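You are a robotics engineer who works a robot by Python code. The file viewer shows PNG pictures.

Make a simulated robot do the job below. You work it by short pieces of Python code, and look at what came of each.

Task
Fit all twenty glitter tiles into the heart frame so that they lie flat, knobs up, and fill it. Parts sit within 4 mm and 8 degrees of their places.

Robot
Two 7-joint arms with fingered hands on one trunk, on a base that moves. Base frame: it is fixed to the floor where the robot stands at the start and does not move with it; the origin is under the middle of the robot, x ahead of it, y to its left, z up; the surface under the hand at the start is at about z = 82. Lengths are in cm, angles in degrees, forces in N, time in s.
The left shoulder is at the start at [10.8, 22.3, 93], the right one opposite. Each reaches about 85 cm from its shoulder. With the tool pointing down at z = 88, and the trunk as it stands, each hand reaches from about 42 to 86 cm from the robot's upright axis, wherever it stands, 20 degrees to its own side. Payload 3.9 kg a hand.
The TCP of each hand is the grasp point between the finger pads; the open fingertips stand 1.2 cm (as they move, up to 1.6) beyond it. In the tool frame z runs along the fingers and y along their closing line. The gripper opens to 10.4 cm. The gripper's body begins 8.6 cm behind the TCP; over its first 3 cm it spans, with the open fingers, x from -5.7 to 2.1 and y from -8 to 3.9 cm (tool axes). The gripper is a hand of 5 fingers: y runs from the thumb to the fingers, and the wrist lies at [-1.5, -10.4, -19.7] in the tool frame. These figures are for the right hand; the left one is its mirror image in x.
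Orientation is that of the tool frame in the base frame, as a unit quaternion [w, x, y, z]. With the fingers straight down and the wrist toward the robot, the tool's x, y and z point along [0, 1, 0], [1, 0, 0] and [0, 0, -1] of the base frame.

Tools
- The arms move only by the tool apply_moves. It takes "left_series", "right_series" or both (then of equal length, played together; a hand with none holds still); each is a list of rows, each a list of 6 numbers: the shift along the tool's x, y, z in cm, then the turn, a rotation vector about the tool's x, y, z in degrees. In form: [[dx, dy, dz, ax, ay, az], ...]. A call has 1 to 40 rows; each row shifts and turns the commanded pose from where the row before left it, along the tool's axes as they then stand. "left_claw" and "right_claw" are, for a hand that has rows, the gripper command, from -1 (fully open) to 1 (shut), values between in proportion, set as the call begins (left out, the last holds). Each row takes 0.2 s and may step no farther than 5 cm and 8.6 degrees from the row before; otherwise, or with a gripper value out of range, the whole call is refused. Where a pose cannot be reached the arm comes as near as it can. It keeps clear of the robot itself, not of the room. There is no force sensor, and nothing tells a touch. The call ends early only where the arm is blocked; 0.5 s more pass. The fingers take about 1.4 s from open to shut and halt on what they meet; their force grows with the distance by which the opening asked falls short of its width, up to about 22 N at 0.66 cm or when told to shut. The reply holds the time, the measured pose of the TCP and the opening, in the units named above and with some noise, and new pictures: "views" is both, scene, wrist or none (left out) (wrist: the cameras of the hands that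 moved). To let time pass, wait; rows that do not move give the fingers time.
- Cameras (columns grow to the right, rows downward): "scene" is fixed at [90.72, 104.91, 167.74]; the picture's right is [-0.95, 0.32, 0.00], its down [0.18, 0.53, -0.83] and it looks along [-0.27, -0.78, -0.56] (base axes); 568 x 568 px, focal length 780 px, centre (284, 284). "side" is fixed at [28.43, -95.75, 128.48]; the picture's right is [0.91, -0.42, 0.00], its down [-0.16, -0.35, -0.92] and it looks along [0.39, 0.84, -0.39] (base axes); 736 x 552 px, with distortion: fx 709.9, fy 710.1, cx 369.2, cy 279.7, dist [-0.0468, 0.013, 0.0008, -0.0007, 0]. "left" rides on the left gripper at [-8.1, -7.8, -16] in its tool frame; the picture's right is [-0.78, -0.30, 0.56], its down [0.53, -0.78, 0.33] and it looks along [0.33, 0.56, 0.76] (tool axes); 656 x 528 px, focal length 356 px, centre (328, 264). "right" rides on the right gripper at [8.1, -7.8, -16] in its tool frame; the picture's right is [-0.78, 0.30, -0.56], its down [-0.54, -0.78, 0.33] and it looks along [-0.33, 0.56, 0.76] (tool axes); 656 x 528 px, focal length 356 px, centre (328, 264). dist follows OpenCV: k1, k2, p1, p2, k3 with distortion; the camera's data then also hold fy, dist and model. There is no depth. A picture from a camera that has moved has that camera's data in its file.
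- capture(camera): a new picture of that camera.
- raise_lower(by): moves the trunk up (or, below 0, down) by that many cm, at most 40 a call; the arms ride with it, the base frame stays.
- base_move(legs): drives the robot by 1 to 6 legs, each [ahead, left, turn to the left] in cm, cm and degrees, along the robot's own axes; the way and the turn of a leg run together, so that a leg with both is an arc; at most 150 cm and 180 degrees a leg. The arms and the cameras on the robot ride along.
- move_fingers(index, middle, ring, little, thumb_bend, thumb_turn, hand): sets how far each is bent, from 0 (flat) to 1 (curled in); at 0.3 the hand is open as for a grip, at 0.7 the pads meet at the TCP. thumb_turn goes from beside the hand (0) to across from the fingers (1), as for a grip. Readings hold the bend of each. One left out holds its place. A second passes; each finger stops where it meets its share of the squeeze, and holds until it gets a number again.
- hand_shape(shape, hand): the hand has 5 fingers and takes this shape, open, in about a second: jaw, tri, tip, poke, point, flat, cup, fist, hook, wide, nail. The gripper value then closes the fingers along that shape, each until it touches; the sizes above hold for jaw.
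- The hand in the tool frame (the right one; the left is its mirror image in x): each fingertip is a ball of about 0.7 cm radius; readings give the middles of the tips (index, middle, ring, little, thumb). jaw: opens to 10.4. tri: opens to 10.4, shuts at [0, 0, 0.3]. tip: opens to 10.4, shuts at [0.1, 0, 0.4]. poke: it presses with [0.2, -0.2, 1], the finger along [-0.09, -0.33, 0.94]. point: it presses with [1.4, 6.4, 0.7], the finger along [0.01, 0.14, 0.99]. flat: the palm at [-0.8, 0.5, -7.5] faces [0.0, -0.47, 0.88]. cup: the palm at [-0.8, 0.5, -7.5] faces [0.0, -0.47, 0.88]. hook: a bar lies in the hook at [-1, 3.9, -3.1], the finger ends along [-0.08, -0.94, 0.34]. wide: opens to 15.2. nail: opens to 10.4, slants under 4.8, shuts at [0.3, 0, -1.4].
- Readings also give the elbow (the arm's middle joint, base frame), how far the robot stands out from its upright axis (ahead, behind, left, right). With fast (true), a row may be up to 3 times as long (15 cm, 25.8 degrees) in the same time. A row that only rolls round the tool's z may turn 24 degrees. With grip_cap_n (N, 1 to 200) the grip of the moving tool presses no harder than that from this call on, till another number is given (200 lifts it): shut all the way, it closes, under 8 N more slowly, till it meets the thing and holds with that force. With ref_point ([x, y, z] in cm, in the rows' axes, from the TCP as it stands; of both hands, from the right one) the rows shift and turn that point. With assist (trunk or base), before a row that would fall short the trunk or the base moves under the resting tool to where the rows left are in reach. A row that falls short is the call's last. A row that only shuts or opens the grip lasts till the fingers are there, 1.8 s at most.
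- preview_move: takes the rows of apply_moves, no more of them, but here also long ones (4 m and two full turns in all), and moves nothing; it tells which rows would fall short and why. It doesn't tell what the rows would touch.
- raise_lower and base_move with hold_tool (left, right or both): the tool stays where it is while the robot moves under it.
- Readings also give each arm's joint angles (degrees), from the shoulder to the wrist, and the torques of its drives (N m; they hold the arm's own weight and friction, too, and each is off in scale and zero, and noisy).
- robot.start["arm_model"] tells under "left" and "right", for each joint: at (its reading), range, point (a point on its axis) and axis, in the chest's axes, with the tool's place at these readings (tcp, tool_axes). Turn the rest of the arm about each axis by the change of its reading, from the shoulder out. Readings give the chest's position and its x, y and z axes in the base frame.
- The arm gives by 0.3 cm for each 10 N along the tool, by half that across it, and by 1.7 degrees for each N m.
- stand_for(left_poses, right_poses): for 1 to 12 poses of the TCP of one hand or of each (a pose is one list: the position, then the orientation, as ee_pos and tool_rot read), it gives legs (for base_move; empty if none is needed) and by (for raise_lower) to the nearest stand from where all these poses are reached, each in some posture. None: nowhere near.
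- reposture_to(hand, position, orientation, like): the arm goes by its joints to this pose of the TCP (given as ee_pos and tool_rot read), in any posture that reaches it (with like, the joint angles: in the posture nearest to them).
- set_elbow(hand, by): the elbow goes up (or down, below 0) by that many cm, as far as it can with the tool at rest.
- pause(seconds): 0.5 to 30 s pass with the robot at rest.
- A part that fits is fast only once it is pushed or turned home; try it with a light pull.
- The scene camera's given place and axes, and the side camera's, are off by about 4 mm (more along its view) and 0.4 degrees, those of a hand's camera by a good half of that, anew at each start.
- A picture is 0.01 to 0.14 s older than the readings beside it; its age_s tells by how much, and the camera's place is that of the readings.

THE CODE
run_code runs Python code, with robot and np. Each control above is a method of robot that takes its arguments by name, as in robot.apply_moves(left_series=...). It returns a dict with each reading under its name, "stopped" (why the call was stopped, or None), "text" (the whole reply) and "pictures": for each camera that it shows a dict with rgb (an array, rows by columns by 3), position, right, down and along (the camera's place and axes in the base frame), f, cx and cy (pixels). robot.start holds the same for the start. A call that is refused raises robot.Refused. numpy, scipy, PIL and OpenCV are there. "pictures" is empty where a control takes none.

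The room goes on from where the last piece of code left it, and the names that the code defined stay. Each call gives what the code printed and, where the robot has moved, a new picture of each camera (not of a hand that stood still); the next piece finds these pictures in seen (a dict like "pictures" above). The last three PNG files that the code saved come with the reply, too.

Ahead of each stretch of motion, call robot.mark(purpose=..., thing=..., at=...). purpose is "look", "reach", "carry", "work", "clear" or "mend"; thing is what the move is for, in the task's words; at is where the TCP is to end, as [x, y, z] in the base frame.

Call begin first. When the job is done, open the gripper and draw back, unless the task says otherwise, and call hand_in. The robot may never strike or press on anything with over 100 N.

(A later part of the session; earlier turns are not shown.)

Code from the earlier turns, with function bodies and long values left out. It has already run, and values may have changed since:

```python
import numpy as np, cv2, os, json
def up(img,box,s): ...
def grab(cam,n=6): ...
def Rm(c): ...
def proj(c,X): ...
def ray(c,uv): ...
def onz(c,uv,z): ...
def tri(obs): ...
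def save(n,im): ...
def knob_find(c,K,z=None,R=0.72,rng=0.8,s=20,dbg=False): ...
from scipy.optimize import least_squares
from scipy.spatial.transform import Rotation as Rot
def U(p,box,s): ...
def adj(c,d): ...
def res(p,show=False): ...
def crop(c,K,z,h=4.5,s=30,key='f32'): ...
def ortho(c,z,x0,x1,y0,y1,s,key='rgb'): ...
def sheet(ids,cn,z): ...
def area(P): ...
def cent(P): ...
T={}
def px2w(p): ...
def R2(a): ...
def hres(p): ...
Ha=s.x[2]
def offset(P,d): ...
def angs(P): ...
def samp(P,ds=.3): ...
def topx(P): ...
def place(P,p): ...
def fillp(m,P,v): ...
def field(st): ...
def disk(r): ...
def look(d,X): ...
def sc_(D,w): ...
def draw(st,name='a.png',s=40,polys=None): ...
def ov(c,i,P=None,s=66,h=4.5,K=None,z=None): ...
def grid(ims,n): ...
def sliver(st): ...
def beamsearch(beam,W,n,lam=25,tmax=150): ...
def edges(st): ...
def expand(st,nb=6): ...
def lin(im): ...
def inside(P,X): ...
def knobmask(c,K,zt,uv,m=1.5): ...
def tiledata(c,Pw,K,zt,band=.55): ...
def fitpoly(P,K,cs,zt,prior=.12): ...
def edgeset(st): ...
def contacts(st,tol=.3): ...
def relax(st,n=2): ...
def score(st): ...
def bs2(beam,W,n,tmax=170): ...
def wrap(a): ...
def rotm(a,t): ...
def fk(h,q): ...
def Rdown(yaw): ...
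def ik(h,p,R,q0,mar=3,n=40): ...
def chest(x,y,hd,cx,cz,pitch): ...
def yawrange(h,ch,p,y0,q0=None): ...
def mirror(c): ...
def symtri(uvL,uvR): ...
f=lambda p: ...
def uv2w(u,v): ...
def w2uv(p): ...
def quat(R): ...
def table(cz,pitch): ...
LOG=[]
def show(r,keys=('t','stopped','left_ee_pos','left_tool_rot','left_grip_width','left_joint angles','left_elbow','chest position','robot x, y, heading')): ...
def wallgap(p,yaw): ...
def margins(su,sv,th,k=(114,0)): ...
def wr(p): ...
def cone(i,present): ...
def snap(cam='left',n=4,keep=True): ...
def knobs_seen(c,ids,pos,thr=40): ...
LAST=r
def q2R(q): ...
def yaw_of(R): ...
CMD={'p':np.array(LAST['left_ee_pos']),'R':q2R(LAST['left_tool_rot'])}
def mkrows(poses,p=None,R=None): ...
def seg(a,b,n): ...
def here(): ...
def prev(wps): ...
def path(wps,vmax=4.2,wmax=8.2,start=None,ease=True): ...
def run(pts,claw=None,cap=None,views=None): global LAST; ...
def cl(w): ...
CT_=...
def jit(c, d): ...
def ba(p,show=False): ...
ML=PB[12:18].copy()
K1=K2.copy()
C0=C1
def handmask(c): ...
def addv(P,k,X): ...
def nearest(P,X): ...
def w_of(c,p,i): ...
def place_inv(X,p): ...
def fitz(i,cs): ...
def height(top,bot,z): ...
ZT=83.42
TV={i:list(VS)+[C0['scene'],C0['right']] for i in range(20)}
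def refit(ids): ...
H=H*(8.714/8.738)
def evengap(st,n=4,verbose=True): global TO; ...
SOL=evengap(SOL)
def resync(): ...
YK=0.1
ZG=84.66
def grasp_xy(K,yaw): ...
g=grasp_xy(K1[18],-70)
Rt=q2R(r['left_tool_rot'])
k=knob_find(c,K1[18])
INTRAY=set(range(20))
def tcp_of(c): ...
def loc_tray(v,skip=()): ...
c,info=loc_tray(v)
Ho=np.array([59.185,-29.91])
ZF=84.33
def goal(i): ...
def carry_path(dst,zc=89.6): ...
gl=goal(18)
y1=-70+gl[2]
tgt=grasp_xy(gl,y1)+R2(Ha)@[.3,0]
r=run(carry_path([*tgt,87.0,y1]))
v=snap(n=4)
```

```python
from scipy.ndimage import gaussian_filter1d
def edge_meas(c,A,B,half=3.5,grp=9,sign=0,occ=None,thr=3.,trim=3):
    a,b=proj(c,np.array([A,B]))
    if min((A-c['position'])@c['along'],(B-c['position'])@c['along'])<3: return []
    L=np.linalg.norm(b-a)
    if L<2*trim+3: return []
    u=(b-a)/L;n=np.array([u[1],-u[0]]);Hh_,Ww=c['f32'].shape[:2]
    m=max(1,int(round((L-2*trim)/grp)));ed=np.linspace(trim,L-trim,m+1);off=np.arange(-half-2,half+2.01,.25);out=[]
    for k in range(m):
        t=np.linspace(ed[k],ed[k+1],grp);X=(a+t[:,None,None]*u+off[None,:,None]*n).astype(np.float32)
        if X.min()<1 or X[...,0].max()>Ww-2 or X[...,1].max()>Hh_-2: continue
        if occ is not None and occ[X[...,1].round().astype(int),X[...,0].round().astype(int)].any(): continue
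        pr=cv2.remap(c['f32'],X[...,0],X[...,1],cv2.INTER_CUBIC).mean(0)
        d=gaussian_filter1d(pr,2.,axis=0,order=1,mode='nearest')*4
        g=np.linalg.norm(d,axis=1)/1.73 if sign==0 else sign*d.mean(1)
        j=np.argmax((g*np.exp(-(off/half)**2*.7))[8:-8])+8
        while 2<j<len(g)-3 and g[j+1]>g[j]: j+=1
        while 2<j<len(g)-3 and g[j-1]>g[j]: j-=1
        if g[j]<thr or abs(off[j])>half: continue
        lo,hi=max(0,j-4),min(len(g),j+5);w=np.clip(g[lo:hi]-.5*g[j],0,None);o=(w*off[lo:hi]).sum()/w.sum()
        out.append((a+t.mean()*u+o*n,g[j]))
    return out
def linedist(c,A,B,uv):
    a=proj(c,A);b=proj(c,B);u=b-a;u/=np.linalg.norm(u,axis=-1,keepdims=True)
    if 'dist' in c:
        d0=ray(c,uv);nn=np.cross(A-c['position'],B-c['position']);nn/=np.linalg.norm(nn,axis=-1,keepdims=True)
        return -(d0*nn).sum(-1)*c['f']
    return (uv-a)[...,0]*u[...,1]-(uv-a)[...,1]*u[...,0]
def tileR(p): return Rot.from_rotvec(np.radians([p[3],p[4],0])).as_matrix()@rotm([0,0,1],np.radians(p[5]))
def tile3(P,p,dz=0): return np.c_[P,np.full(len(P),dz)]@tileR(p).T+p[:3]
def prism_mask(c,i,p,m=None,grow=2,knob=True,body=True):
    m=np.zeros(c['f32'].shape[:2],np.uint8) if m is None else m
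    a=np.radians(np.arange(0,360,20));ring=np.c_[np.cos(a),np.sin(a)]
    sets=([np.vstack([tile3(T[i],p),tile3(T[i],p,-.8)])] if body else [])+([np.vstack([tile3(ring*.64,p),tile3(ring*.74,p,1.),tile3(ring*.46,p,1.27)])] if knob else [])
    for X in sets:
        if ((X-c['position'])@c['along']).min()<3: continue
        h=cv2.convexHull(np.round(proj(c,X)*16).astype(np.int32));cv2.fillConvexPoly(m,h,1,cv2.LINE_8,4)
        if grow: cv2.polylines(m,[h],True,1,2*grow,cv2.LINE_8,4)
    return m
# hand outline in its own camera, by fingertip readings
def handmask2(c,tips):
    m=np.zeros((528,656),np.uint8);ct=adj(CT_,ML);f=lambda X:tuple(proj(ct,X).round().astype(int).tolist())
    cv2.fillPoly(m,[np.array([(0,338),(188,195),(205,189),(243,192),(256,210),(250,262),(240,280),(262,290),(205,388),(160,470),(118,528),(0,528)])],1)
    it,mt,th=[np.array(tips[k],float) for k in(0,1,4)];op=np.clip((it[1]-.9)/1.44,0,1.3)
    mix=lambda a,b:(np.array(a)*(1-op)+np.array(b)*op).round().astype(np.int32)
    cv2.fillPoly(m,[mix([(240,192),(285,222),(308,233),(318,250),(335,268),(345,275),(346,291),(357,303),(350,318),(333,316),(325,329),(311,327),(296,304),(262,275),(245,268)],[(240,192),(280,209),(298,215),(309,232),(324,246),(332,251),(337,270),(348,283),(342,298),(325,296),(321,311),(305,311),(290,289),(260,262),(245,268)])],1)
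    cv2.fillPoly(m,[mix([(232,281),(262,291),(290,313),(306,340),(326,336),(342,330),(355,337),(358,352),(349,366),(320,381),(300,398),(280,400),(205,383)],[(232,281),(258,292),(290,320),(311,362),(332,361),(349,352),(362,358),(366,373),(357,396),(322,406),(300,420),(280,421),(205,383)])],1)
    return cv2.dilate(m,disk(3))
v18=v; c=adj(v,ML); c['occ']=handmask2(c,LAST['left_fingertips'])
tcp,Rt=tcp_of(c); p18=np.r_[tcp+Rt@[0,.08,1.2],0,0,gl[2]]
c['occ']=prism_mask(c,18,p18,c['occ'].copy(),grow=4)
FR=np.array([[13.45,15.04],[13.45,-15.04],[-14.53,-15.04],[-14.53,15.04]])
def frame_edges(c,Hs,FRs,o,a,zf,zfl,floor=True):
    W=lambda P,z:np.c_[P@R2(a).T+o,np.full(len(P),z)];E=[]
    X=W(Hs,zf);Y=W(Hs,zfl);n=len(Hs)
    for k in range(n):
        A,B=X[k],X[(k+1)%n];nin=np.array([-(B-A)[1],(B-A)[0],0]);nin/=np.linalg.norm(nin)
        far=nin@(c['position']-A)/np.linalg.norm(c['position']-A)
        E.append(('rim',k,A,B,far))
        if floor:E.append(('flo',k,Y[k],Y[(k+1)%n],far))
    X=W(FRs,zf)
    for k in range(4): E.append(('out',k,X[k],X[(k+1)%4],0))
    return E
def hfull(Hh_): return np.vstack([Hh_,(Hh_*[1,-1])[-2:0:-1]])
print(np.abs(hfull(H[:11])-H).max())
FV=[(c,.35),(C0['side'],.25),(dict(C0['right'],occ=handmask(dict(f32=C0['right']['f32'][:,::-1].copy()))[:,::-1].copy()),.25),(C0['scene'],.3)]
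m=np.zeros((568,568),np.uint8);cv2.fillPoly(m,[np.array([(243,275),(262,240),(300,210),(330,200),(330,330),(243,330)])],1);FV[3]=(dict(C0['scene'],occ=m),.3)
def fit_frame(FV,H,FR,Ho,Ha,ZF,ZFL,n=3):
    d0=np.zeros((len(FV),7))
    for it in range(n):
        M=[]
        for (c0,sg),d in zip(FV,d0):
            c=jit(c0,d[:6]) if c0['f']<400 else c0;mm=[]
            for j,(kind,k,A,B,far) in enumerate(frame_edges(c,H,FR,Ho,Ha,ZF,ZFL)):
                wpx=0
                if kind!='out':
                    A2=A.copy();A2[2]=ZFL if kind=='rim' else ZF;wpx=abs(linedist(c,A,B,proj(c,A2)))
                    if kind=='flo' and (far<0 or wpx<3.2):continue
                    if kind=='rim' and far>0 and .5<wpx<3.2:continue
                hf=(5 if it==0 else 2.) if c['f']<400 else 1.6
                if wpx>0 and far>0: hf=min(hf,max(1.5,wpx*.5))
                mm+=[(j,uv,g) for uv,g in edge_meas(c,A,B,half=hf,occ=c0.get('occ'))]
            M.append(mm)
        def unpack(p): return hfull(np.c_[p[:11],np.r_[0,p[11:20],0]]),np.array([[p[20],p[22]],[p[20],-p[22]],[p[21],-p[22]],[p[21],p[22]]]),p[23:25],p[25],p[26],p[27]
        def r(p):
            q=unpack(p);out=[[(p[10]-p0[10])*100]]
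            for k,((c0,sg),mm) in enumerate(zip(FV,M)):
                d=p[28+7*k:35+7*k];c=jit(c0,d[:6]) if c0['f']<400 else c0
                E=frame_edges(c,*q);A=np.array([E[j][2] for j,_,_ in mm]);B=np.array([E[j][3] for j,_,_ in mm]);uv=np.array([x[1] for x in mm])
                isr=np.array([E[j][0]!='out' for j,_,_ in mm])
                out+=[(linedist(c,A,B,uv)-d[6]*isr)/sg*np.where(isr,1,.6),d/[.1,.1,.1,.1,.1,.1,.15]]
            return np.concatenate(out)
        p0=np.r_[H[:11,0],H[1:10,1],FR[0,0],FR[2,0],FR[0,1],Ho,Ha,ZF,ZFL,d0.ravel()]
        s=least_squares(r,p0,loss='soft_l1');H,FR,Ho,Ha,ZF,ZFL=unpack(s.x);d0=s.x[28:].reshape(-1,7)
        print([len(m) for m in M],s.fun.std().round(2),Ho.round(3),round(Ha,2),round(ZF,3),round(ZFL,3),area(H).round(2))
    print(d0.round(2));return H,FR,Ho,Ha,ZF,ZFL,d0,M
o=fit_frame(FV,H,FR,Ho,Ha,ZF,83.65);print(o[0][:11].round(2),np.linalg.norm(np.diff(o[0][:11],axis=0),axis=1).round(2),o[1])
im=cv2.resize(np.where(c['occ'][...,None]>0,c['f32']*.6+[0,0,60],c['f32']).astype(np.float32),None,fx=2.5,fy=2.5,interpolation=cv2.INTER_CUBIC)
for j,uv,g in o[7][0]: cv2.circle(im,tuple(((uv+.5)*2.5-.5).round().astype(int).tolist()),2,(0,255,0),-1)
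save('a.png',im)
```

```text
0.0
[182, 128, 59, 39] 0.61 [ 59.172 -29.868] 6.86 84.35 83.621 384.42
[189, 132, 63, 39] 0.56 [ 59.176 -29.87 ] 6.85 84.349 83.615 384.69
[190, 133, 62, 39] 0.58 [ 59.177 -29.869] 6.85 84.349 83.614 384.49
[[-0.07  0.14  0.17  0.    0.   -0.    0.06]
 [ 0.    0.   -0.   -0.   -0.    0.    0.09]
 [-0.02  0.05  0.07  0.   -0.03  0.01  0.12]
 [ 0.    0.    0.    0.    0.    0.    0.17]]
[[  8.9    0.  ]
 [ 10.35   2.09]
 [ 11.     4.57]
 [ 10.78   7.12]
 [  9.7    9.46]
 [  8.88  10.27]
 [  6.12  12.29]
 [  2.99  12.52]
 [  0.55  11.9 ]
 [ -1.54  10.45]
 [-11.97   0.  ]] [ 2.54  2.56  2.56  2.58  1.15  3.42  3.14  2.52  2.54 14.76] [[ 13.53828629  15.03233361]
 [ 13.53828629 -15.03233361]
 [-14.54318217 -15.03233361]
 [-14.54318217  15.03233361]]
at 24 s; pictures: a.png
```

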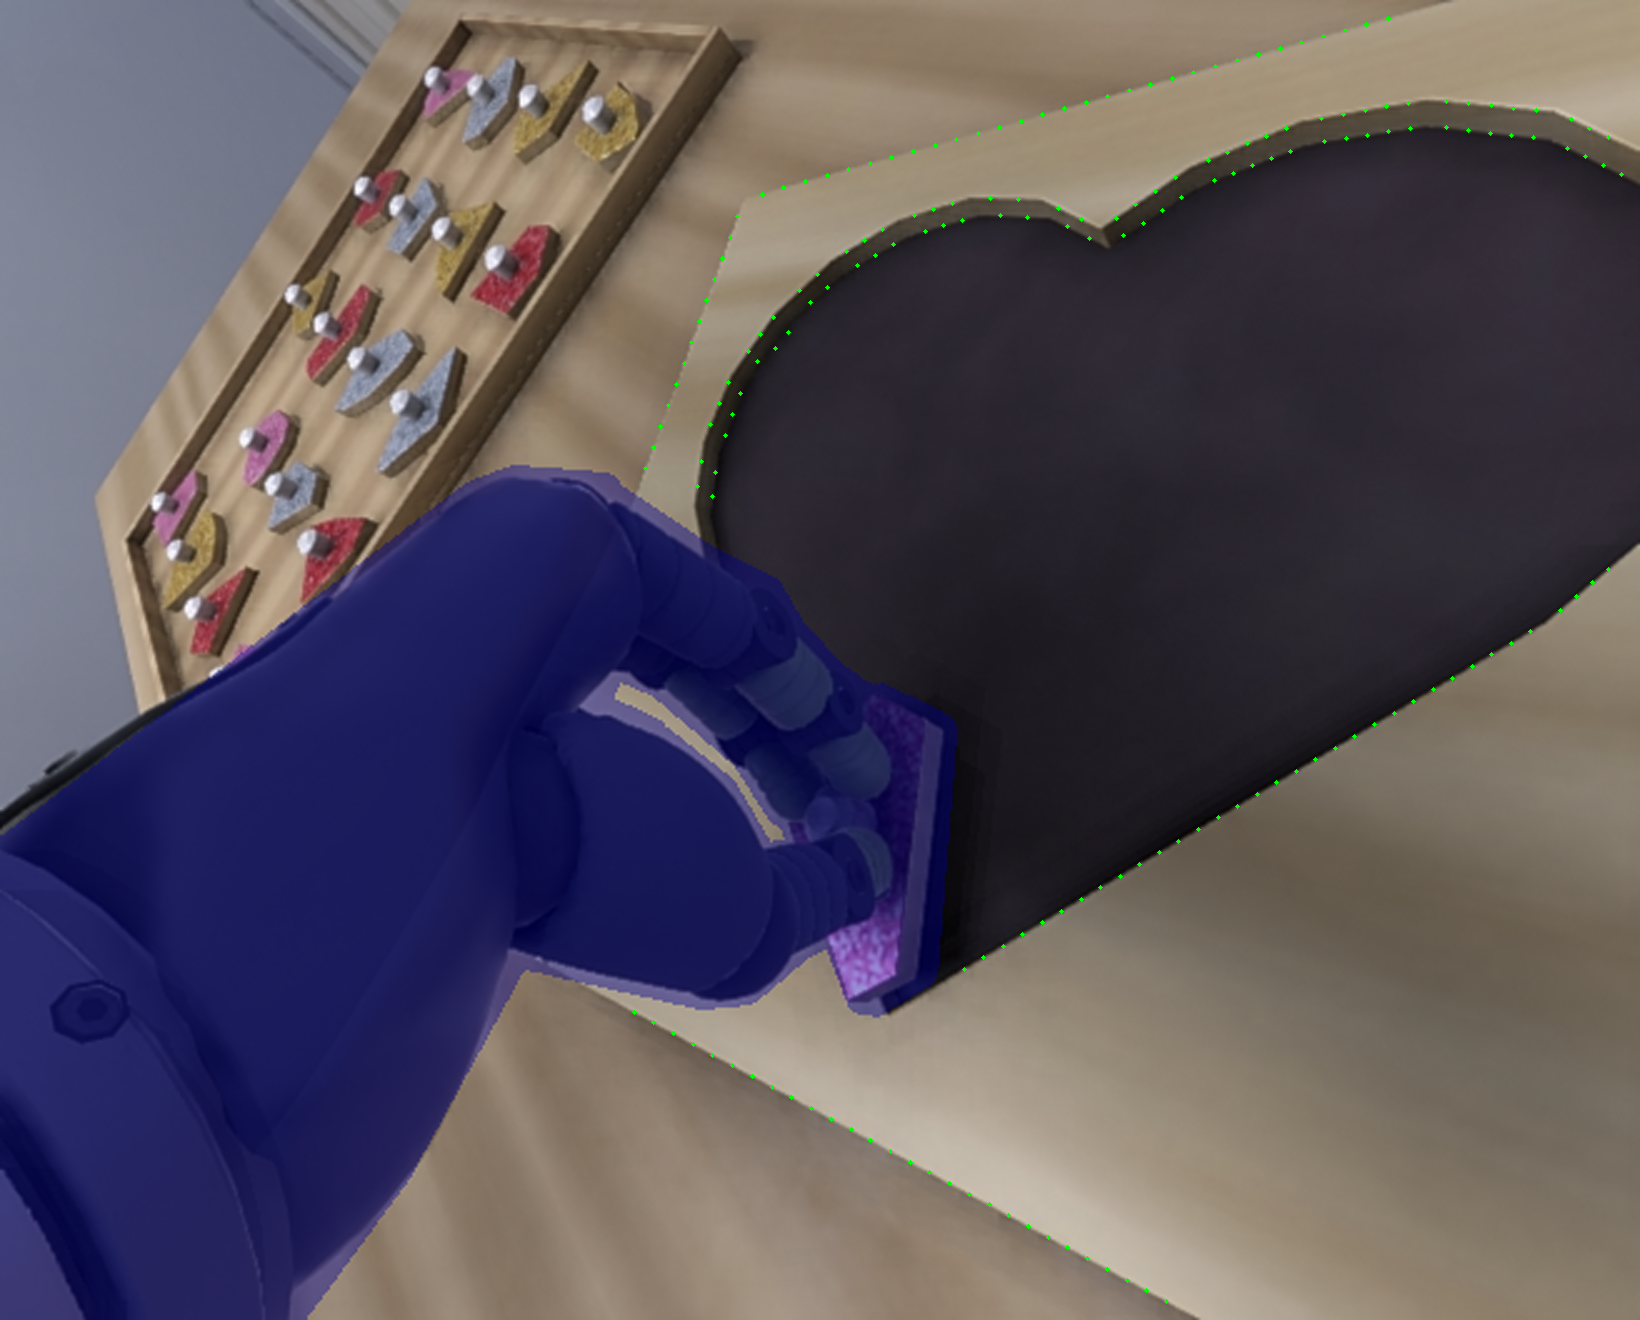

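```python
def hpar(q):
    cx,R,a0,da,tip=q;a=np.radians(a0+da*np.arange(10));cy=-R*np.sin(a[0])
    return hfull(np.vstack([np.c_[cx+R*np.cos(a),cy+R*np.sin(a)],[tip,0]]))
HQ=least_squares(lambda q:(hpar(q)-H).ravel(),[3.7,7.3,-45,20,-12]).x;print(HQ)
def fit_frame(FV,HQ,FR,Ho,Ha,ZF,ZFL,n=3):
    d0=np.zeros((len(FV),7))
    for it in range(n):
        M=[];H=hpar(HQ)
        for (c0,sg),d in zip(FV,d0):
            c=jit(c0,d[:6]) if c0['f']<400 else c0
            M.append(frame_meas(c,(H,FR,Ho,Ha,ZF,ZFL),(5 if it==0 else 2.) if c['f']<400 else 1.6))
        def unpack(p): return hpar(p[:5]),np.array([[p[5],p[7]],[p[5],-p[7]],[p[6],-p[7]],[p[6],p[7]]]),p[8:10],p[10],p[11],p[12]
        def r(p):
            q=unpack(p);out=[[(p[4]+11.97)*100]]
            for k,((c0,sg),mm) in enumerate(zip(FV,M)):
                d=p[13+7*k:20+7*k];c=jit(c0,d[:6]) if c0['f']<400 else c0
                E=frame_edges(c,*q);A=np.array([E[j][2] for j,_,_ in mm]);B=np.array([E[j][3] for j,_,_ in mm]);uv=np.array([x[1] for x in mm])
                isr=np.array([E[j][0]=='rim' for j,_,_ in mm])
                out+=[(linedist(c,A,B,uv)-d[6]*isr)/sg*np.where(isr,1,.6),d/[.1,.1,.1,.1,.1,.1,.1]]
            return np.concatenate(out)
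        s=least_squares(r,np.r_[HQ,FR[0,0],FR[2,0],FR[0,1],Ho,Ha,ZF,ZFL,d0.ravel()],loss='soft_l1');H,FR,Ho,Ha,ZF,ZFL=unpack(s.x);HQ=s.x[:5];d0=s.x[13:].reshape(-1,7)
    print([len(m) for m in M],s.fun.std().round(2),Ho.round(3),round(Ha,2),round(ZF,3),round(ZFL,3),area(H).round(2),HQ.round(3));print(d0.round(2))
    return HQ,FR,Ho,Ha,ZF,ZFL
def frame_meas(c,q,half,occ2=None):
    mm=[];zf,zfl=q[4:6]
    for j,(kind,k,A,B,far) in enumerate(frame_edges(c,*q)):
        wpx=0
        if kind!='out':
            A2=A.copy();A2[2]=zfl if kind=='rim' else zf;wpx=abs(linedist(c,A,B,proj(c,A2)))
            if kind=='flo' and (far<0 or wpx<3.2):continue
            if kind=='rim' and far>0 and .5<wpx<3.2:continue
        hf=min(half,max(1.5,wpx*.5)) if wpx>0 and far>0 else half
        mm+=[(j,uv,g) for uv,g in edge_meas(c,A,B,half=hf,occ=c.get('occ'))]
    return mm
HQ,FR,Ho,Ha,ZF,ZFL=fit_frame(FV,HQ,FR,Ho,Ha,ZF,83.62);H=hpar(HQ);print(H[:11].round(2).tolist(),FR[:3:2])
SOL=evengap(SOL)
# ---- texture templates
TS=25;TH=4.4;TN=int(2*TH*TS);tg=(np.arange(TN)+.5)/TS-TH;TX,TY=np.meshgrid(tg,tg,indexing='ij');TXY=np.c_[TX.ravel(),TY.ravel()]
def patch(c,i,p,inset=.14,occ=None):
    W=tile3(TXY,p);uv=proj(c,W).reshape(TN,TN,2).astype(np.float32);Hh_,Ww=c['f32'].shape[:2]
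    if 'g' not in c: c['g']=np.log(c['f32']@np.array([.3,.55,.15],np.float32)+12).astype(np.float32)
    im=cv2.remap(c['g'],uv[...,0],uv[...,1],cv2.INTER_CUBIC)
    o=prism_mask(c,i,p,(c['occ'] if occ is None else occ).copy() if (occ is not None or 'occ' in c) else None,grow=1,body=False)
    m=(inside(T[i],TXY).min(1).reshape(TN,TN)>inset)&(cv2.remap(o,uv[...,0],uv[...,1],cv2.INTER_NEAREST,borderValue=1)==0)&(uv.min(2)>2)&(uv[...,0]<Ww-3)&(uv[...,1]<Hh_-3)
    J=np.stack([uv[TN//2+5,TN//2]-uv[TN//2-5,TN//2],uv[TN//2,TN//2+5]-uv[TN//2,TN//2-5]])/10*TS
    return im,m,np.linalg.svd(J)[1]
def mblur(im,m,s): mf=m.astype(np.float32);return cv2.GaussianBlur(im*mf,(0,0),s*TS)/(cv2.GaussianBlur(mf,(0,0),s*TS)+1e-4)
def band(im,m,s1,s2=.22):
    b=(mblur(im,m,s1) if s1>0 else im)-mblur(im,m,s2);return np.where(m,b/np.sqrt(mblur(b*b,m,.6)+1e-5),0).astype(np.float32)
TPL={}
def traypose(i): return np.r_[K1[i,:2],ZT,0,0,0]
def mktpl(i):
    acc=np.zeros((TN,TN));w=np.zeros((TN,TN))
    for c in TV[i]:
        if c['f']>400 or ((K1[i]-c['position'])@c['along'])<5: continue
        im,m,sv=patch(c,i,traypose(i),.1)
        if m.sum()<200: continue
        ww=(sv[0]*sv[1])**2*np.clip(cv2.distanceTransform(m.astype(np.uint8),cv2.DIST_L2,3)/4,0,1);acc+=band(im,m,0,.3)*ww;w+=ww
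    TPL[i]=((acc/(w+1e-9)).astype(np.float32),w>0,w**.25)
for i in range(20): mktpl(i)
save('a.png',grid([np.dstack([TPL[i][0]*50+128]*3) for i in range(20)],5).repeat(2,0).repeat(2,1)[:, :])
```

```text
[  3.62903724   7.36894957 -44.29596907  19.87227232 -11.96704051]
[188, 129, 62, 39] 0.43 [ 59.188 -29.869] 6.85 84.352 83.618 383.94 [  3.633   7.374 -44.822  19.965 -11.97 ]
[[-0.09  0.16  0.15  0.01 -0.04 -0.01  0.03]
 [-0.    0.    0.    0.    0.    0.    0.05]
 [-0.02  0.06  0.07  0.   -0.01  0.02  0.06]
 [ 0.    0.    0.    0.    0.    0.    0.1 ]]
[[8.86, 0.0], [10.32, 2.1], [10.98, 4.57], [10.75, 7.11], [9.67, 9.43], [7.86, 11.24], [5.55, 12.32], [3.0, 12.54], [0.53, 11.89], [-1.57, 10.42], [-11.97, 0.0]] [[ 13.51852887  15.03460789]
 [-14.55348837 -15.03460789]]
gap 0.05895182411311008 rms 0.029279316768997057 worst [(0, 7, np.float64(0.11)), (0, 7, np.float64(-0.1)), (17, 18, np.float64(0.1)), (17, 18, np.float64(-0.1)), (-1, 0, np.float64(0.08)), (13, 17, np.float64(0.06)), (-1, 0, np.float64(-0.06)), (0, 4, np.float64(-0.05))]
at 24 s; pictures: none, as the robot has not moved
```

```python
def tex_eq(c,i,p,occ=None,s1=.035,inset=.14):
    im,m,sv=patch(c,i,p,inset,occ);tp,tm,tw=TPL[i];m=m&tm
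    if m.sum()<150: return None
    I=band(im,m,s1);Tt=band(tp,m,max(s1,.045));me=cv2.erode(m.astype(np.uint8),disk(1))>0
    if me.sum()<100: return None
    gx,gy=np.gradient((I+Tt)/2);X=np.c_[TX[me],TY[me]];g=np.c_[gx[me],gy[me]]*TS
    R=tileR(p);J=[]
    for k in range(6):
        d=np.zeros(6);d[k]=.01 if k<3 else .1;W=tile3(X,p+d);D=W-c['position'];t=((p[:3]-c['position'])@R[:,2])/(D@R[:,2])
        J.append((((c['position']+D*t[:,None]-p[:3])@R[:,:2]-X)*g).sum(1)/d[k])
    J=np.array(J).T;r=(I-Tt)[me];ncc=np.corrcoef(I[me],Tt[me])[0,1]
    w=1/(r.var()*25+1e-6)
    return J.T@J*w,J.T@r*w,ncc,me.sum()/TS**2
def tex_search(c,i,p,rng=.4,angs_=np.arange(-6,6.1,1.5),occ=None):
    tp,tm,tw=TPL[i];Tt=band(tp,tm,.05);n=int(rng*TS);best=(-1,p,0)
    for a in angs_:
        q=p+[0,0,0,0,0,a];im,m,sv=patch(c,i,q,.2,occ)
        if m.sum()<150: continue
        I=band(im,m,.04);pad=lambda x:np.pad(x.astype(np.float32),n)
        num=cv2.matchTemplate(pad(Tt),I,cv2.TM_CCORR);cnt=cv2.matchTemplate(pad(tm),m.astype(np.float32),cv2.TM_CCORR)
        sc=num/np.sqrt((cnt+1)*m.sum());j=np.unravel_index(sc.argmax(),sc.shape)
        if sc[j]>best[0]:
            q=q.copy();q[:3]-=tileR(q)[:,:2]@((np.array(j)-n)/TS);best=(sc[j],q,np.sort(sc.ravel())[-60])
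    return best
def track(cs,i,p0,sig,search=True,rng=.4,angs_=np.arange(-6,6.1,1.5),n=6):
    p=p0.copy();sc=None
    if search: sc,p,_=tex_search(cs[0],i,p0,rng,angs_)
    Pi=np.diag(1/np.array(sig,float)**2);info=[]
    for it in range(n):
        A=Pi.copy();b=Pi@(p-p0);info=[]
        for c in cs:
            e=tex_eq(c,i,p)
            if e is not None: A+=e[0];b+=e[1];info.append((round(float(e[2]),2),round(float(e[3]),1)))
        p=p-np.linalg.solve(A,b)
    return p,np.sqrt(np.diag(np.linalg.inv(A))),info,sc
def loc_heart(v,tips,held=None,placed={},verbose=True):
    c0=adj(v,ML);occ=handmask2(c0,tips);d=DLAST.copy()
    for it,hf in enumerate((5,2.5,2)):
        c=jit(c0,d);o=occ.copy()
        if held is not None:
            tcp,Rt=tcp_of(c);prism_mask(c,held[0],np.r_[tcp+Rt@[0,.08,1.2],0,0,held[1]],o,grow=4)
        for j,p in placed.items(): prism_mask(c,j,p,o,grow=0)
        c['occ']=o;q=(H,FR,Ho,Ha,ZF,ZFL);mm=frame_meas(c,q,hf);E=frame_edges(c,*q)
        A=np.array([E[j][2] for j,_,_ in mm]);B=np.array([E[j][3] for j,_,_ in mm]);uv=np.array([x[1] for x in mm]);w=np.array([1 if E[j][0]=='rim' else .6 for j,_,_ in mm])
        s=least_squares(lambda d:np.r_[linedist(jit(c0,d),A,B,uv)/.3*w,(d-DMEAN)/[.1,.1,.08,.08,.08,.1]],d,loss='soft_l1');d=s.x
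    c=jit(c0,d);c['occ']=occ;c['mm']=mm;c['d']=d;c['sd']=np.sqrt(np.diag(np.linalg.inv(s.jac.T@s.jac)))
    if verbose: print('cam',d.round(2),'sd',c['sd'][:3].round(3),len(mm),(s.fun[:-6].std()*.3).round(2))
    return c
DMEAN=np.array([-.05,.08,.1,0,0,0]);DLAST=DMEAN.copy()
def wire(c,box,s,tiles,frame=True,gam=.75):
    im=255*np.clip(up(c['f32'],box,s)/255,0,1)**gam;im=np.ascontiguousarray(im.astype(np.uint8));f=lambda X:np.round(((proj(c,X)-box[:2]+.5)*s-.5)*16).astype(np.int32)
    def dots(X,col):
        for A,B in zip(X,np.roll(X,-1,0)):
            n=max(2,int(np.linalg.norm(B-A)/.35))
            for q in f(A+(B-A)*np.arange(n)[:,None]/n): cv2.circle(im,(int(q[0]),int(q[1])),20,col,-1,cv2.LINE_AA,4)
    for i,p in tiles.items(): dots(tile3(T[i],p),(0,255,0))
    if frame: dots(np.c_[H@R2(Ha).T+Ho,np.full(len(H),ZF)],(0,255,255))
    return im
c=loc_heart(v18,LAST['left_fingertips'],(18,gl[2]));tcp,Rt=tcp_of(c);p0=np.r_[tcp+Rt@[0,.08,1.18],0,0,gl[2]]
p,sd,info,sc=track([c],18,p0,[.15,.15,.05,2,2,4]);print(tcp.round(2),p0.round(2),p.round(2),sd.round(3),info,sc)
def fixedcam(n,k=4):
    q=grab(n,k);c={a:b for a,b in C0[n].items() if a not in('g','occ')};c['f32']=q['f32'];c['rgb']=q['rgb'];return c
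sv=fixedcam('side')
a=wire(c,(300,260,400,420),8,{18:p});b=wire(sv,(265,350,345,430),10,{18:p});save('a.png',a[:1280]);save('b.png',b)
im,m,_=patch(c,18,p);save('c.png',np.hstack([np.dstack([x*50+128]*3) for x in(band(im,m,.03),TPL[18][0])]).repeat(3,0).repeat(3,1))
```

```text
cam [-0.09  0.16  0.16  0.02 -0.04 -0.01] sd [0.008 0.01  0.013] 188 0.16
[ 50.89 -29.67  86.95] [ 50.94 -29.62  85.77   0.     0.   118.22] [ 50.89 -29.5   85.74  -0.52  -1.34 115.84] [0.008 0.023 0.036 1.189 0.909 0.518] [(0.82, 3.4)] 0.6745304706970608
at 24 s; pictures: a.png, b.png, c.png
```

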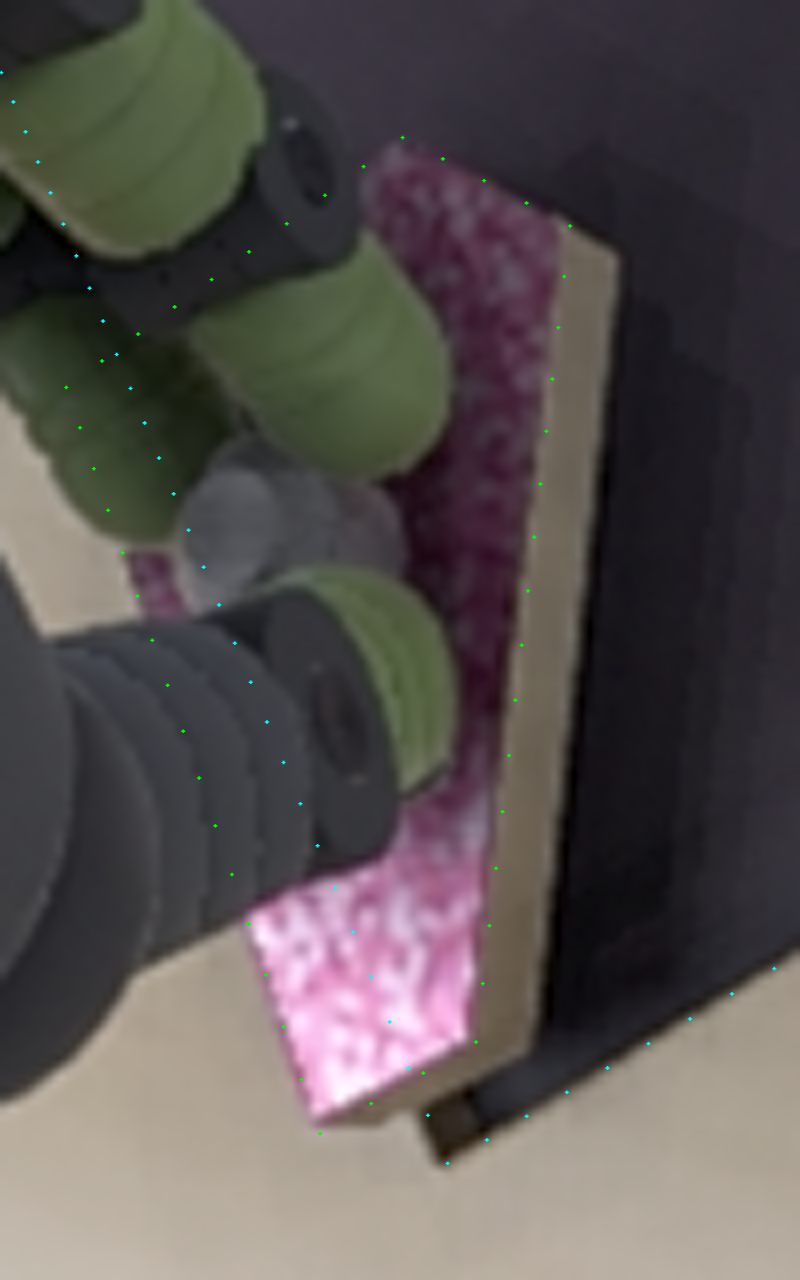

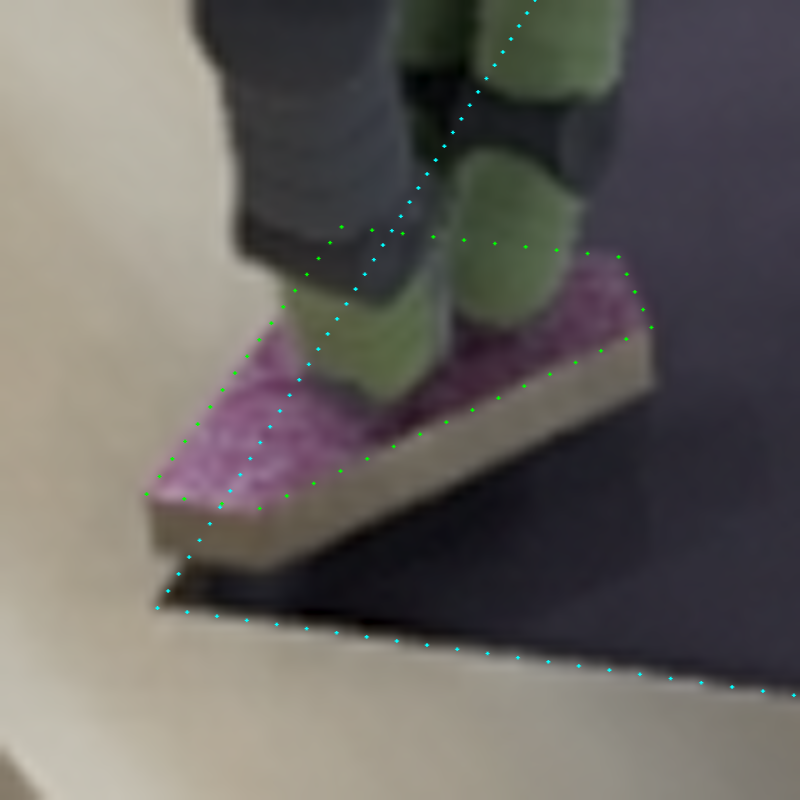

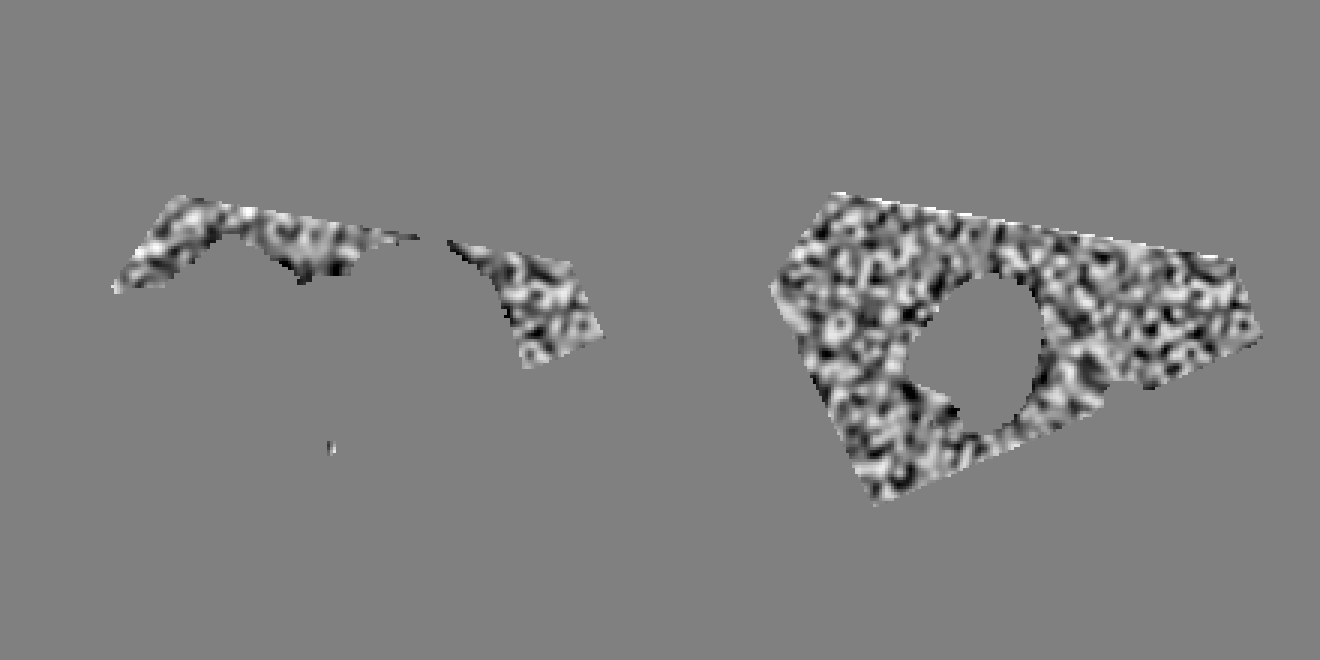

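```python
def hand_spheres(tips):
    t=[np.array(x,float) for x in tips];ch=[]
    for k in(0,1): ch.append([(t[k],.72),(t[k]+[0,.55,-1.6],.85),(t[k]*[1,.7,1]+[0,1.7,-4.2],.95),(np.array([t[k][0]*1.3,2.9,-6.8]),1.1),(np.array([t[k][0]*1.5,-1,-10]),1.6)])
    ch.append([(t[4],.75),(t[4]+[0,-.9,-1.7],.95),(t[4]*[1,.6,1]+[0,-2.8,-4.6],1.2),(np.array([0,-5.5,-9.5]),2.2)])
    for k in(2,3): ch.append([(t[k],.9),(t[k]+[.3,2.6,1.6],1.),(t[k]+[.5,3,-2],1.2)])
    ch.append([(np.array([1.5,-2,-10.]),4.2),(np.array([1.5,-7,-15.]),4.5),(np.array([1.5,-10.4,-20.]),6)])
    ch.append([(np.array([-8.1,-7.8,-16.]),3),(np.array([0,-10.,-18]),2)])
    out=[]
    for c_ in ch:
        for (a,ra),(b,rb) in zip(c_,c_[1:]):
            out+=[(a+(b-a)*f,ra+(rb-ra)*f) for f in np.linspace(0,1,7)]
    return out
def hand_occ(c,tcp,Rt,tips,grow=1.5):
    m=np.zeros(c['f32'].shape[:2],np.uint8)
    for X,r_ in hand_spheres(tips):
        W=tcp+Rt@X;q=proj(c,W);z=(W-c['position'])@c['along'];cv2.circle(m,(int(q[0]*16),int(q[1]*16)),int((r_*c['f']/z*1.03+grow)*16),1,-1,cv2.LINE_8,4)
    return m
def tile_edge_meas(c,i,p,half,bottom=True,shr=0.):
    P=offset(T[i],-shr);X=tile3(P,p);Y=tile3(P,p,-.8);n=len(P);R=tileR(p);out=[]
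    occ=prism_mask(c,i,p,c['occ'].copy() if 'occ' in c else None,grow=1,body=False)
    for k in range(n):
        A,B=X[k],X[(k+1)%n];nout=np.cross(B-A,R[:,2]);face=nout@(c['position']-A)>0
        w=abs(linedist(c,A,B,proj(c,Y[k])))
        if face and .4<w<3.: continue
        hf=min(half,w*.45) if face and w>=3 else half
        out+=[(k,0,uv,g) for uv,g in edge_meas(c,A,B,half=hf,occ=occ,trim=2,grp=8,thr=2.5)]
        if face and w>=3 and bottom: out+=[(k,-.8,uv,g) for uv,g in edge_meas(c,Y[k],Y[(k+1)%n],half=hf,occ=occ,trim=2,grp=8,thr=2.5)]
    return out
def edge_res(c,i,p,mm,shr):
    P=offset(T[i],-shr);k=np.array([m[0] for m in mm]);dz=np.array([m[1] for m in mm]);R=tileR(p)
    A=np.c_[P[k],dz]@R.T+p[:3];B=np.c_[P[(k+1)%len(P)],dz]@R.T+p[:3]
    return linedist(c,A,B,np.array([m[2] for m in mm]))
SHR=0.03
def track2(ch,cf,i,p0,sig,search=True,bottom=True,rng=.4,angs_=np.arange(-7.5,7.6,1.5),verbose=True):
    p,sd,info,sc=track([ch],i,p0,sig,search,rng,angs_,n=4);x=np.r_[p,SHR];x0=np.r_[p0,SHR];Pi=np.diag(1/np.r_[sig,.02]**2)
    for it in range(5):
        A=Pi.copy();b=Pi@(x-x0);e=tex_eq(ch,i,x[:6]);inf=[]
        if e is not None: A[:6,:6]+=e[0];b[:6]+=e[1];inf.append((round(float(e[2]),2),round(float(e[3]),1)))
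        for c in [ch]+cf:
            mm=tile_edge_meas(c,i,x[:6],2. if it<2 else 1.5,bottom,x[6])
            if not mm: continue
            f=lambda x:edge_res(c,i,x[:6],mm,x[6]);r=f(x);h=np.array([.01,.01,.01,.1,.1,.1,.01]);J=np.array([(f(x+np.eye(7)[k]*h[k])-r)/h[k] for k in range(7)]).T
            w=1/(.55 if c is ch else .45)**2/(1+(r/.6)**2);A+=(J*w[:,None]).T@J;b+=(J*w[:,None]).T@r;inf.append((len(mm),round(float(np.sqrt((r**2).mean())),2)))
        x=x-np.linalg.solve(A,b)
    sd=np.sqrt(np.diag(np.linalg.inv(A)))
    if verbose: print('tile',i,x.round(2),'sd',sd[:6].round(2),'search',None if sc is None else round(float(sc),2),inf)
    return x[:6],sd,inf,x[6]
sv['occ']=hand_occ(sv,tcp,Rt,LAST['left_fingertips'])
p,sd,inf,sh=track2(c,[sv],18,p0,[.15,.15,.06,2,2,4])
def wire2(c,box,s,i,p):
    im=wire(c,box,s,{i:p})
    for k,dz,uv,g in tile_edge_meas(c,i,p,1.5,True,SHR): cv2.circle(im,tuple(((uv-box[:2]+.5)*s-.5).round().astype(int).tolist()),3,(255,0,0),-1)
    o=cv2.resize(c['occ'][box[1]:box[3],box[0]:box[2]],None,fx=s,fy=s,interpolation=cv2.INTER_NEAREST);im[(o-cv2.erode(o,disk(1)))>0]=(0,0,255);return im
save('a.png',np.hstack([wire2(c,(300,260,400,420),7,18,p),wire2(sv,(250,280,360,440),7,18,p)]))
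```

```text
tile 18 [ 5.0890e+01 -2.9490e+01  8.5710e+01 -1.6300e+00 -2.2700e+00  1.1548e+02
  3.0000e-02] sd [0.01 0.02 0.03 0.75 0.61 0.37] search 0.67 [(0.82, 3.4), (29, 0.48), (11, 0.26)]
at 24 s; pictures: a.png
```

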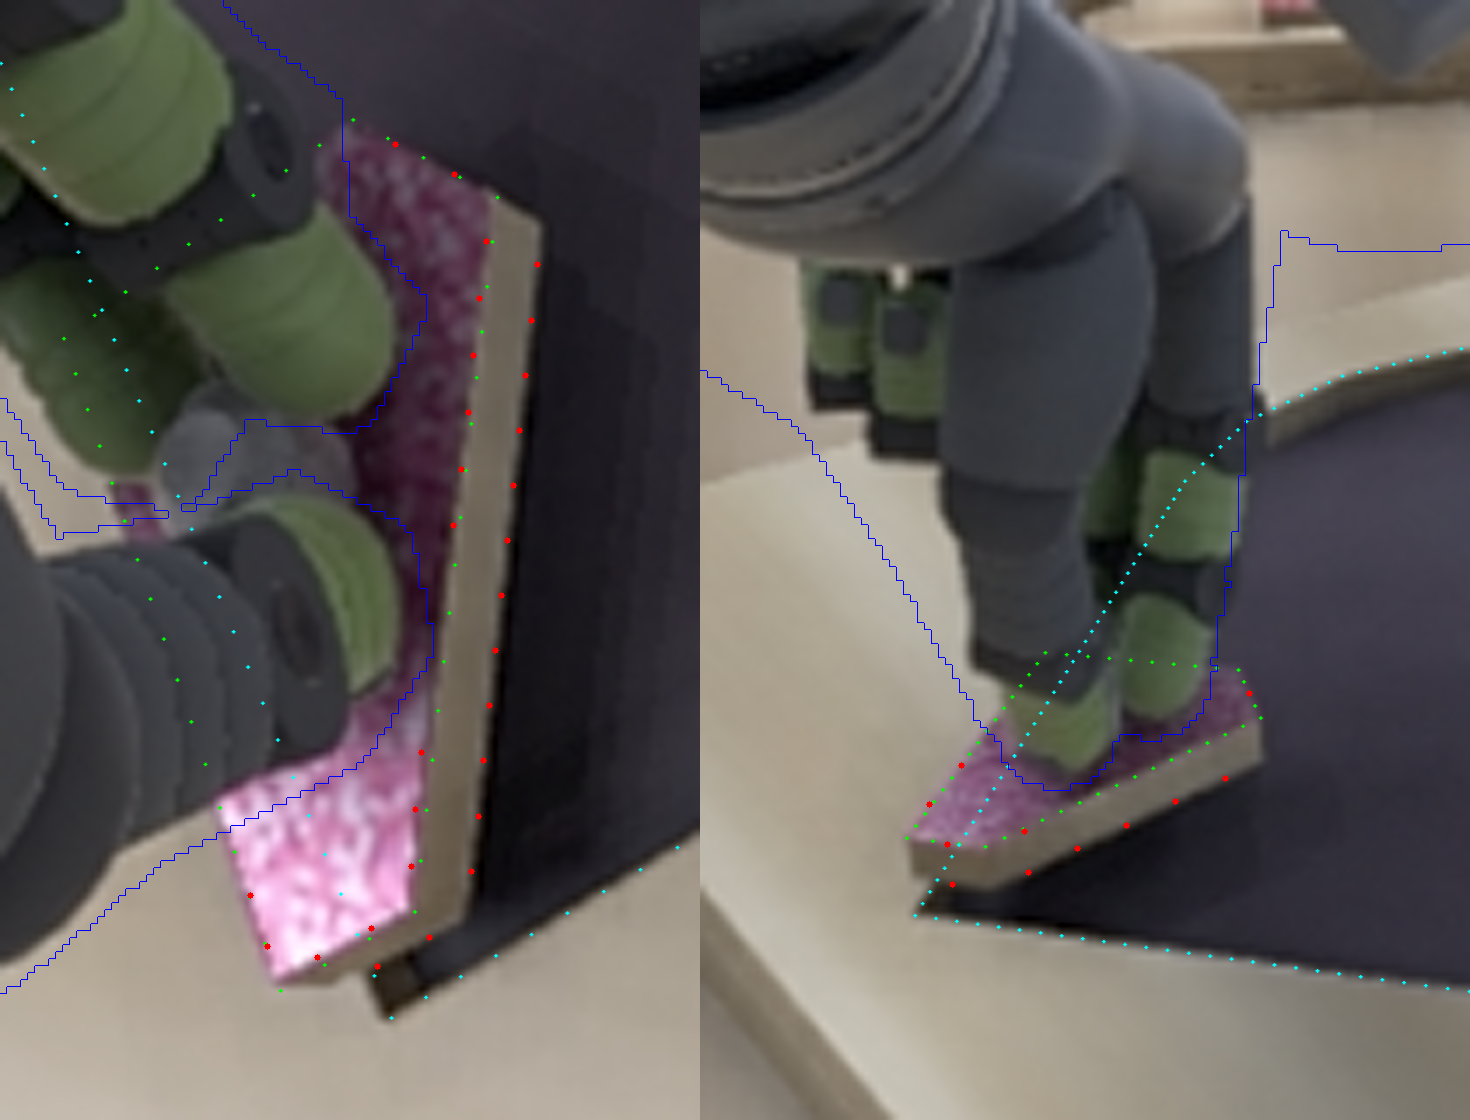

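```python
np.set_printoptions(suppress=True,linewidth=160)
def runp(poses,claw=None,cap=None):
    global LAST
    kw={}
    if claw is not None: kw['left_claw']=float(claw)
    if cap is not None: kw['grip_cap_n']=cap
    r=robot.apply_moves(left_series=mkrows(poses),**kw); LAST=r
    CMD['p'],CMD['R']=poses[-1][0].copy(),poses[-1][1]; CMD['yaw']+=float(wrap(yaw_of(CMD['R'])-CMD['yaw']))
    e=np.array(r['left_ee_pos'])-CMD['p']; er=np.degrees(Rot.from_matrix(q2R(r['left_tool_rot'])@CMD['R'].T).as_rotvec())
    LOG.append((here(),{k:v for k,v in r.items() if k!='pictures'}))
    print('t',r['t'],'pos',r['left_ee_pos'],'err',e.round(2),er.round(1),'w',r['left_grip_width'],'STOP '+str(r['stopped']) if r['stopped'] else '')
    if r['stopped'] or np.abs(e).max()>1: print(r['text']); raise RuntimeError('stopped')
    return r
def hand_for(p,pd,tcp):
    dR=tileR(pd)@tileR(p).T; new=pd[:3]+dR@(tcp-p[:3]); return CMD['p']+new-tcp,dR@CMD['R']
def to_world(s): return np.r_[R2(Ha)@s[:2]+Ho,wrap(s[2]+Ha)]
def to_heart(p): return np.r_[(p[:2]-Ho)@R2(Ha),wrap(p[-1]-Ha)]
ZP=ZFL+.8
def pose6(w,z,tilt=(0,0)): return np.array([w[0],w[1],z,tilt[0],tilt[1],w[2]])
PLACED={}
def measure_held(i,yawguess,floor=False,prev=None,bottom=True,side=True):
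    global DLAST,CH,CS
    v=snap(n=3);tips=LAST['left_fingertips'];c=loc_heart(v,tips,(i,yawguess),PLACED);DLAST=c['d'].copy();tcp,Rt=tcp_of(c)
    if prev is None: p0=np.r_[tcp+Rt@[0,.1,1.22],0,0,yawguess];sig=[.15,.15,.06,2,2,4]
    else:
        Rp=Rt@prev[1];yw=np.degrees(np.arctan2(Rp[1,0]-Rp[0,1],Rp[0,0]+Rp[1,1]));tl=np.degrees(Rot.from_matrix(Rp@rotm([0,0,1],np.radians(-yw))).as_rotvec())
        p0=np.r_[tcp+Rt@prev[0],tl[:2],yw];sig=[.1,.1,.05,1.2,1.2,2]
    cf=[]
    if side:
        s_=fixedcam('side',3);s_['occ']=hand_occ(s_,tcp,Rt,tips);cf=[s_];CS=s_
        for j,q in PLACED.items(): prism_mask(s_,j,q,s_['occ'],grow=1,body=False)
    p,sd,inf,sh=track2(c,cf,i,p0,sig,bottom=bottom);CH=c
    inh=((p[:3]-tcp)@Rt,Rt.T@tileR(p));print('in hand',inh[0].round(2),'tcp',tcp.round(2),'cmd',CMD['p'].round(2))
    return p,tcp,inh
inh=((p[:3]-tcp)@Rt,Rt.T@tileR(p));gl=goal(18);w=gl+np.r_[R2(Ha)@[.3,0],0]
robot.mark(purpose='carry',thing='pink glitter tile for the tip',at=[*map(float,gl[:2]),85.6])
tl=p[3:5]*.2
r=runp([hand_for(p,pose6(w,z,tl),tcp) for z in(85.45,84.9,ZP+.12)])
p,tcp,inh=measure_held(18,gl[2],prev=inh,bottom=False);print('vs goal',(to_heart(p)-SOL[18]).round(2))
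save('a.png',np.hstack([wire2(CH,(300,260,400,420),7,18,p),wire2(CS,(250,280,360,440),7,18,p)]))
```

```text
t 25.0 pos [51.32, -29.75, 85.96] err [-0.01  0.12  0.14] [-0.2  0.3 -0.3] w 0.65 
cam [-0.18  0.05  0.05  0.08  0.07 -0.05] sd [0.008 0.011 0.012] 182 0.15
tile 18 [ 51.09 -29.53  84.7   -0.02  -0.54 117.89   0.04] sd [0.01 0.02 0.03 0.83 0.64 0.4 ] search 0.7 [(0.82, 3.4), (15, 0.5), (4, 0.5)]
in hand [0.13 0.14 1.24] tcp [ 51.14 -29.75  85.94] cmd [ 51.33 -29.87  85.82]
vs goal [  0.28   0.07 359.71]
at 25 s; pictures: scene, left, side, a.png
```

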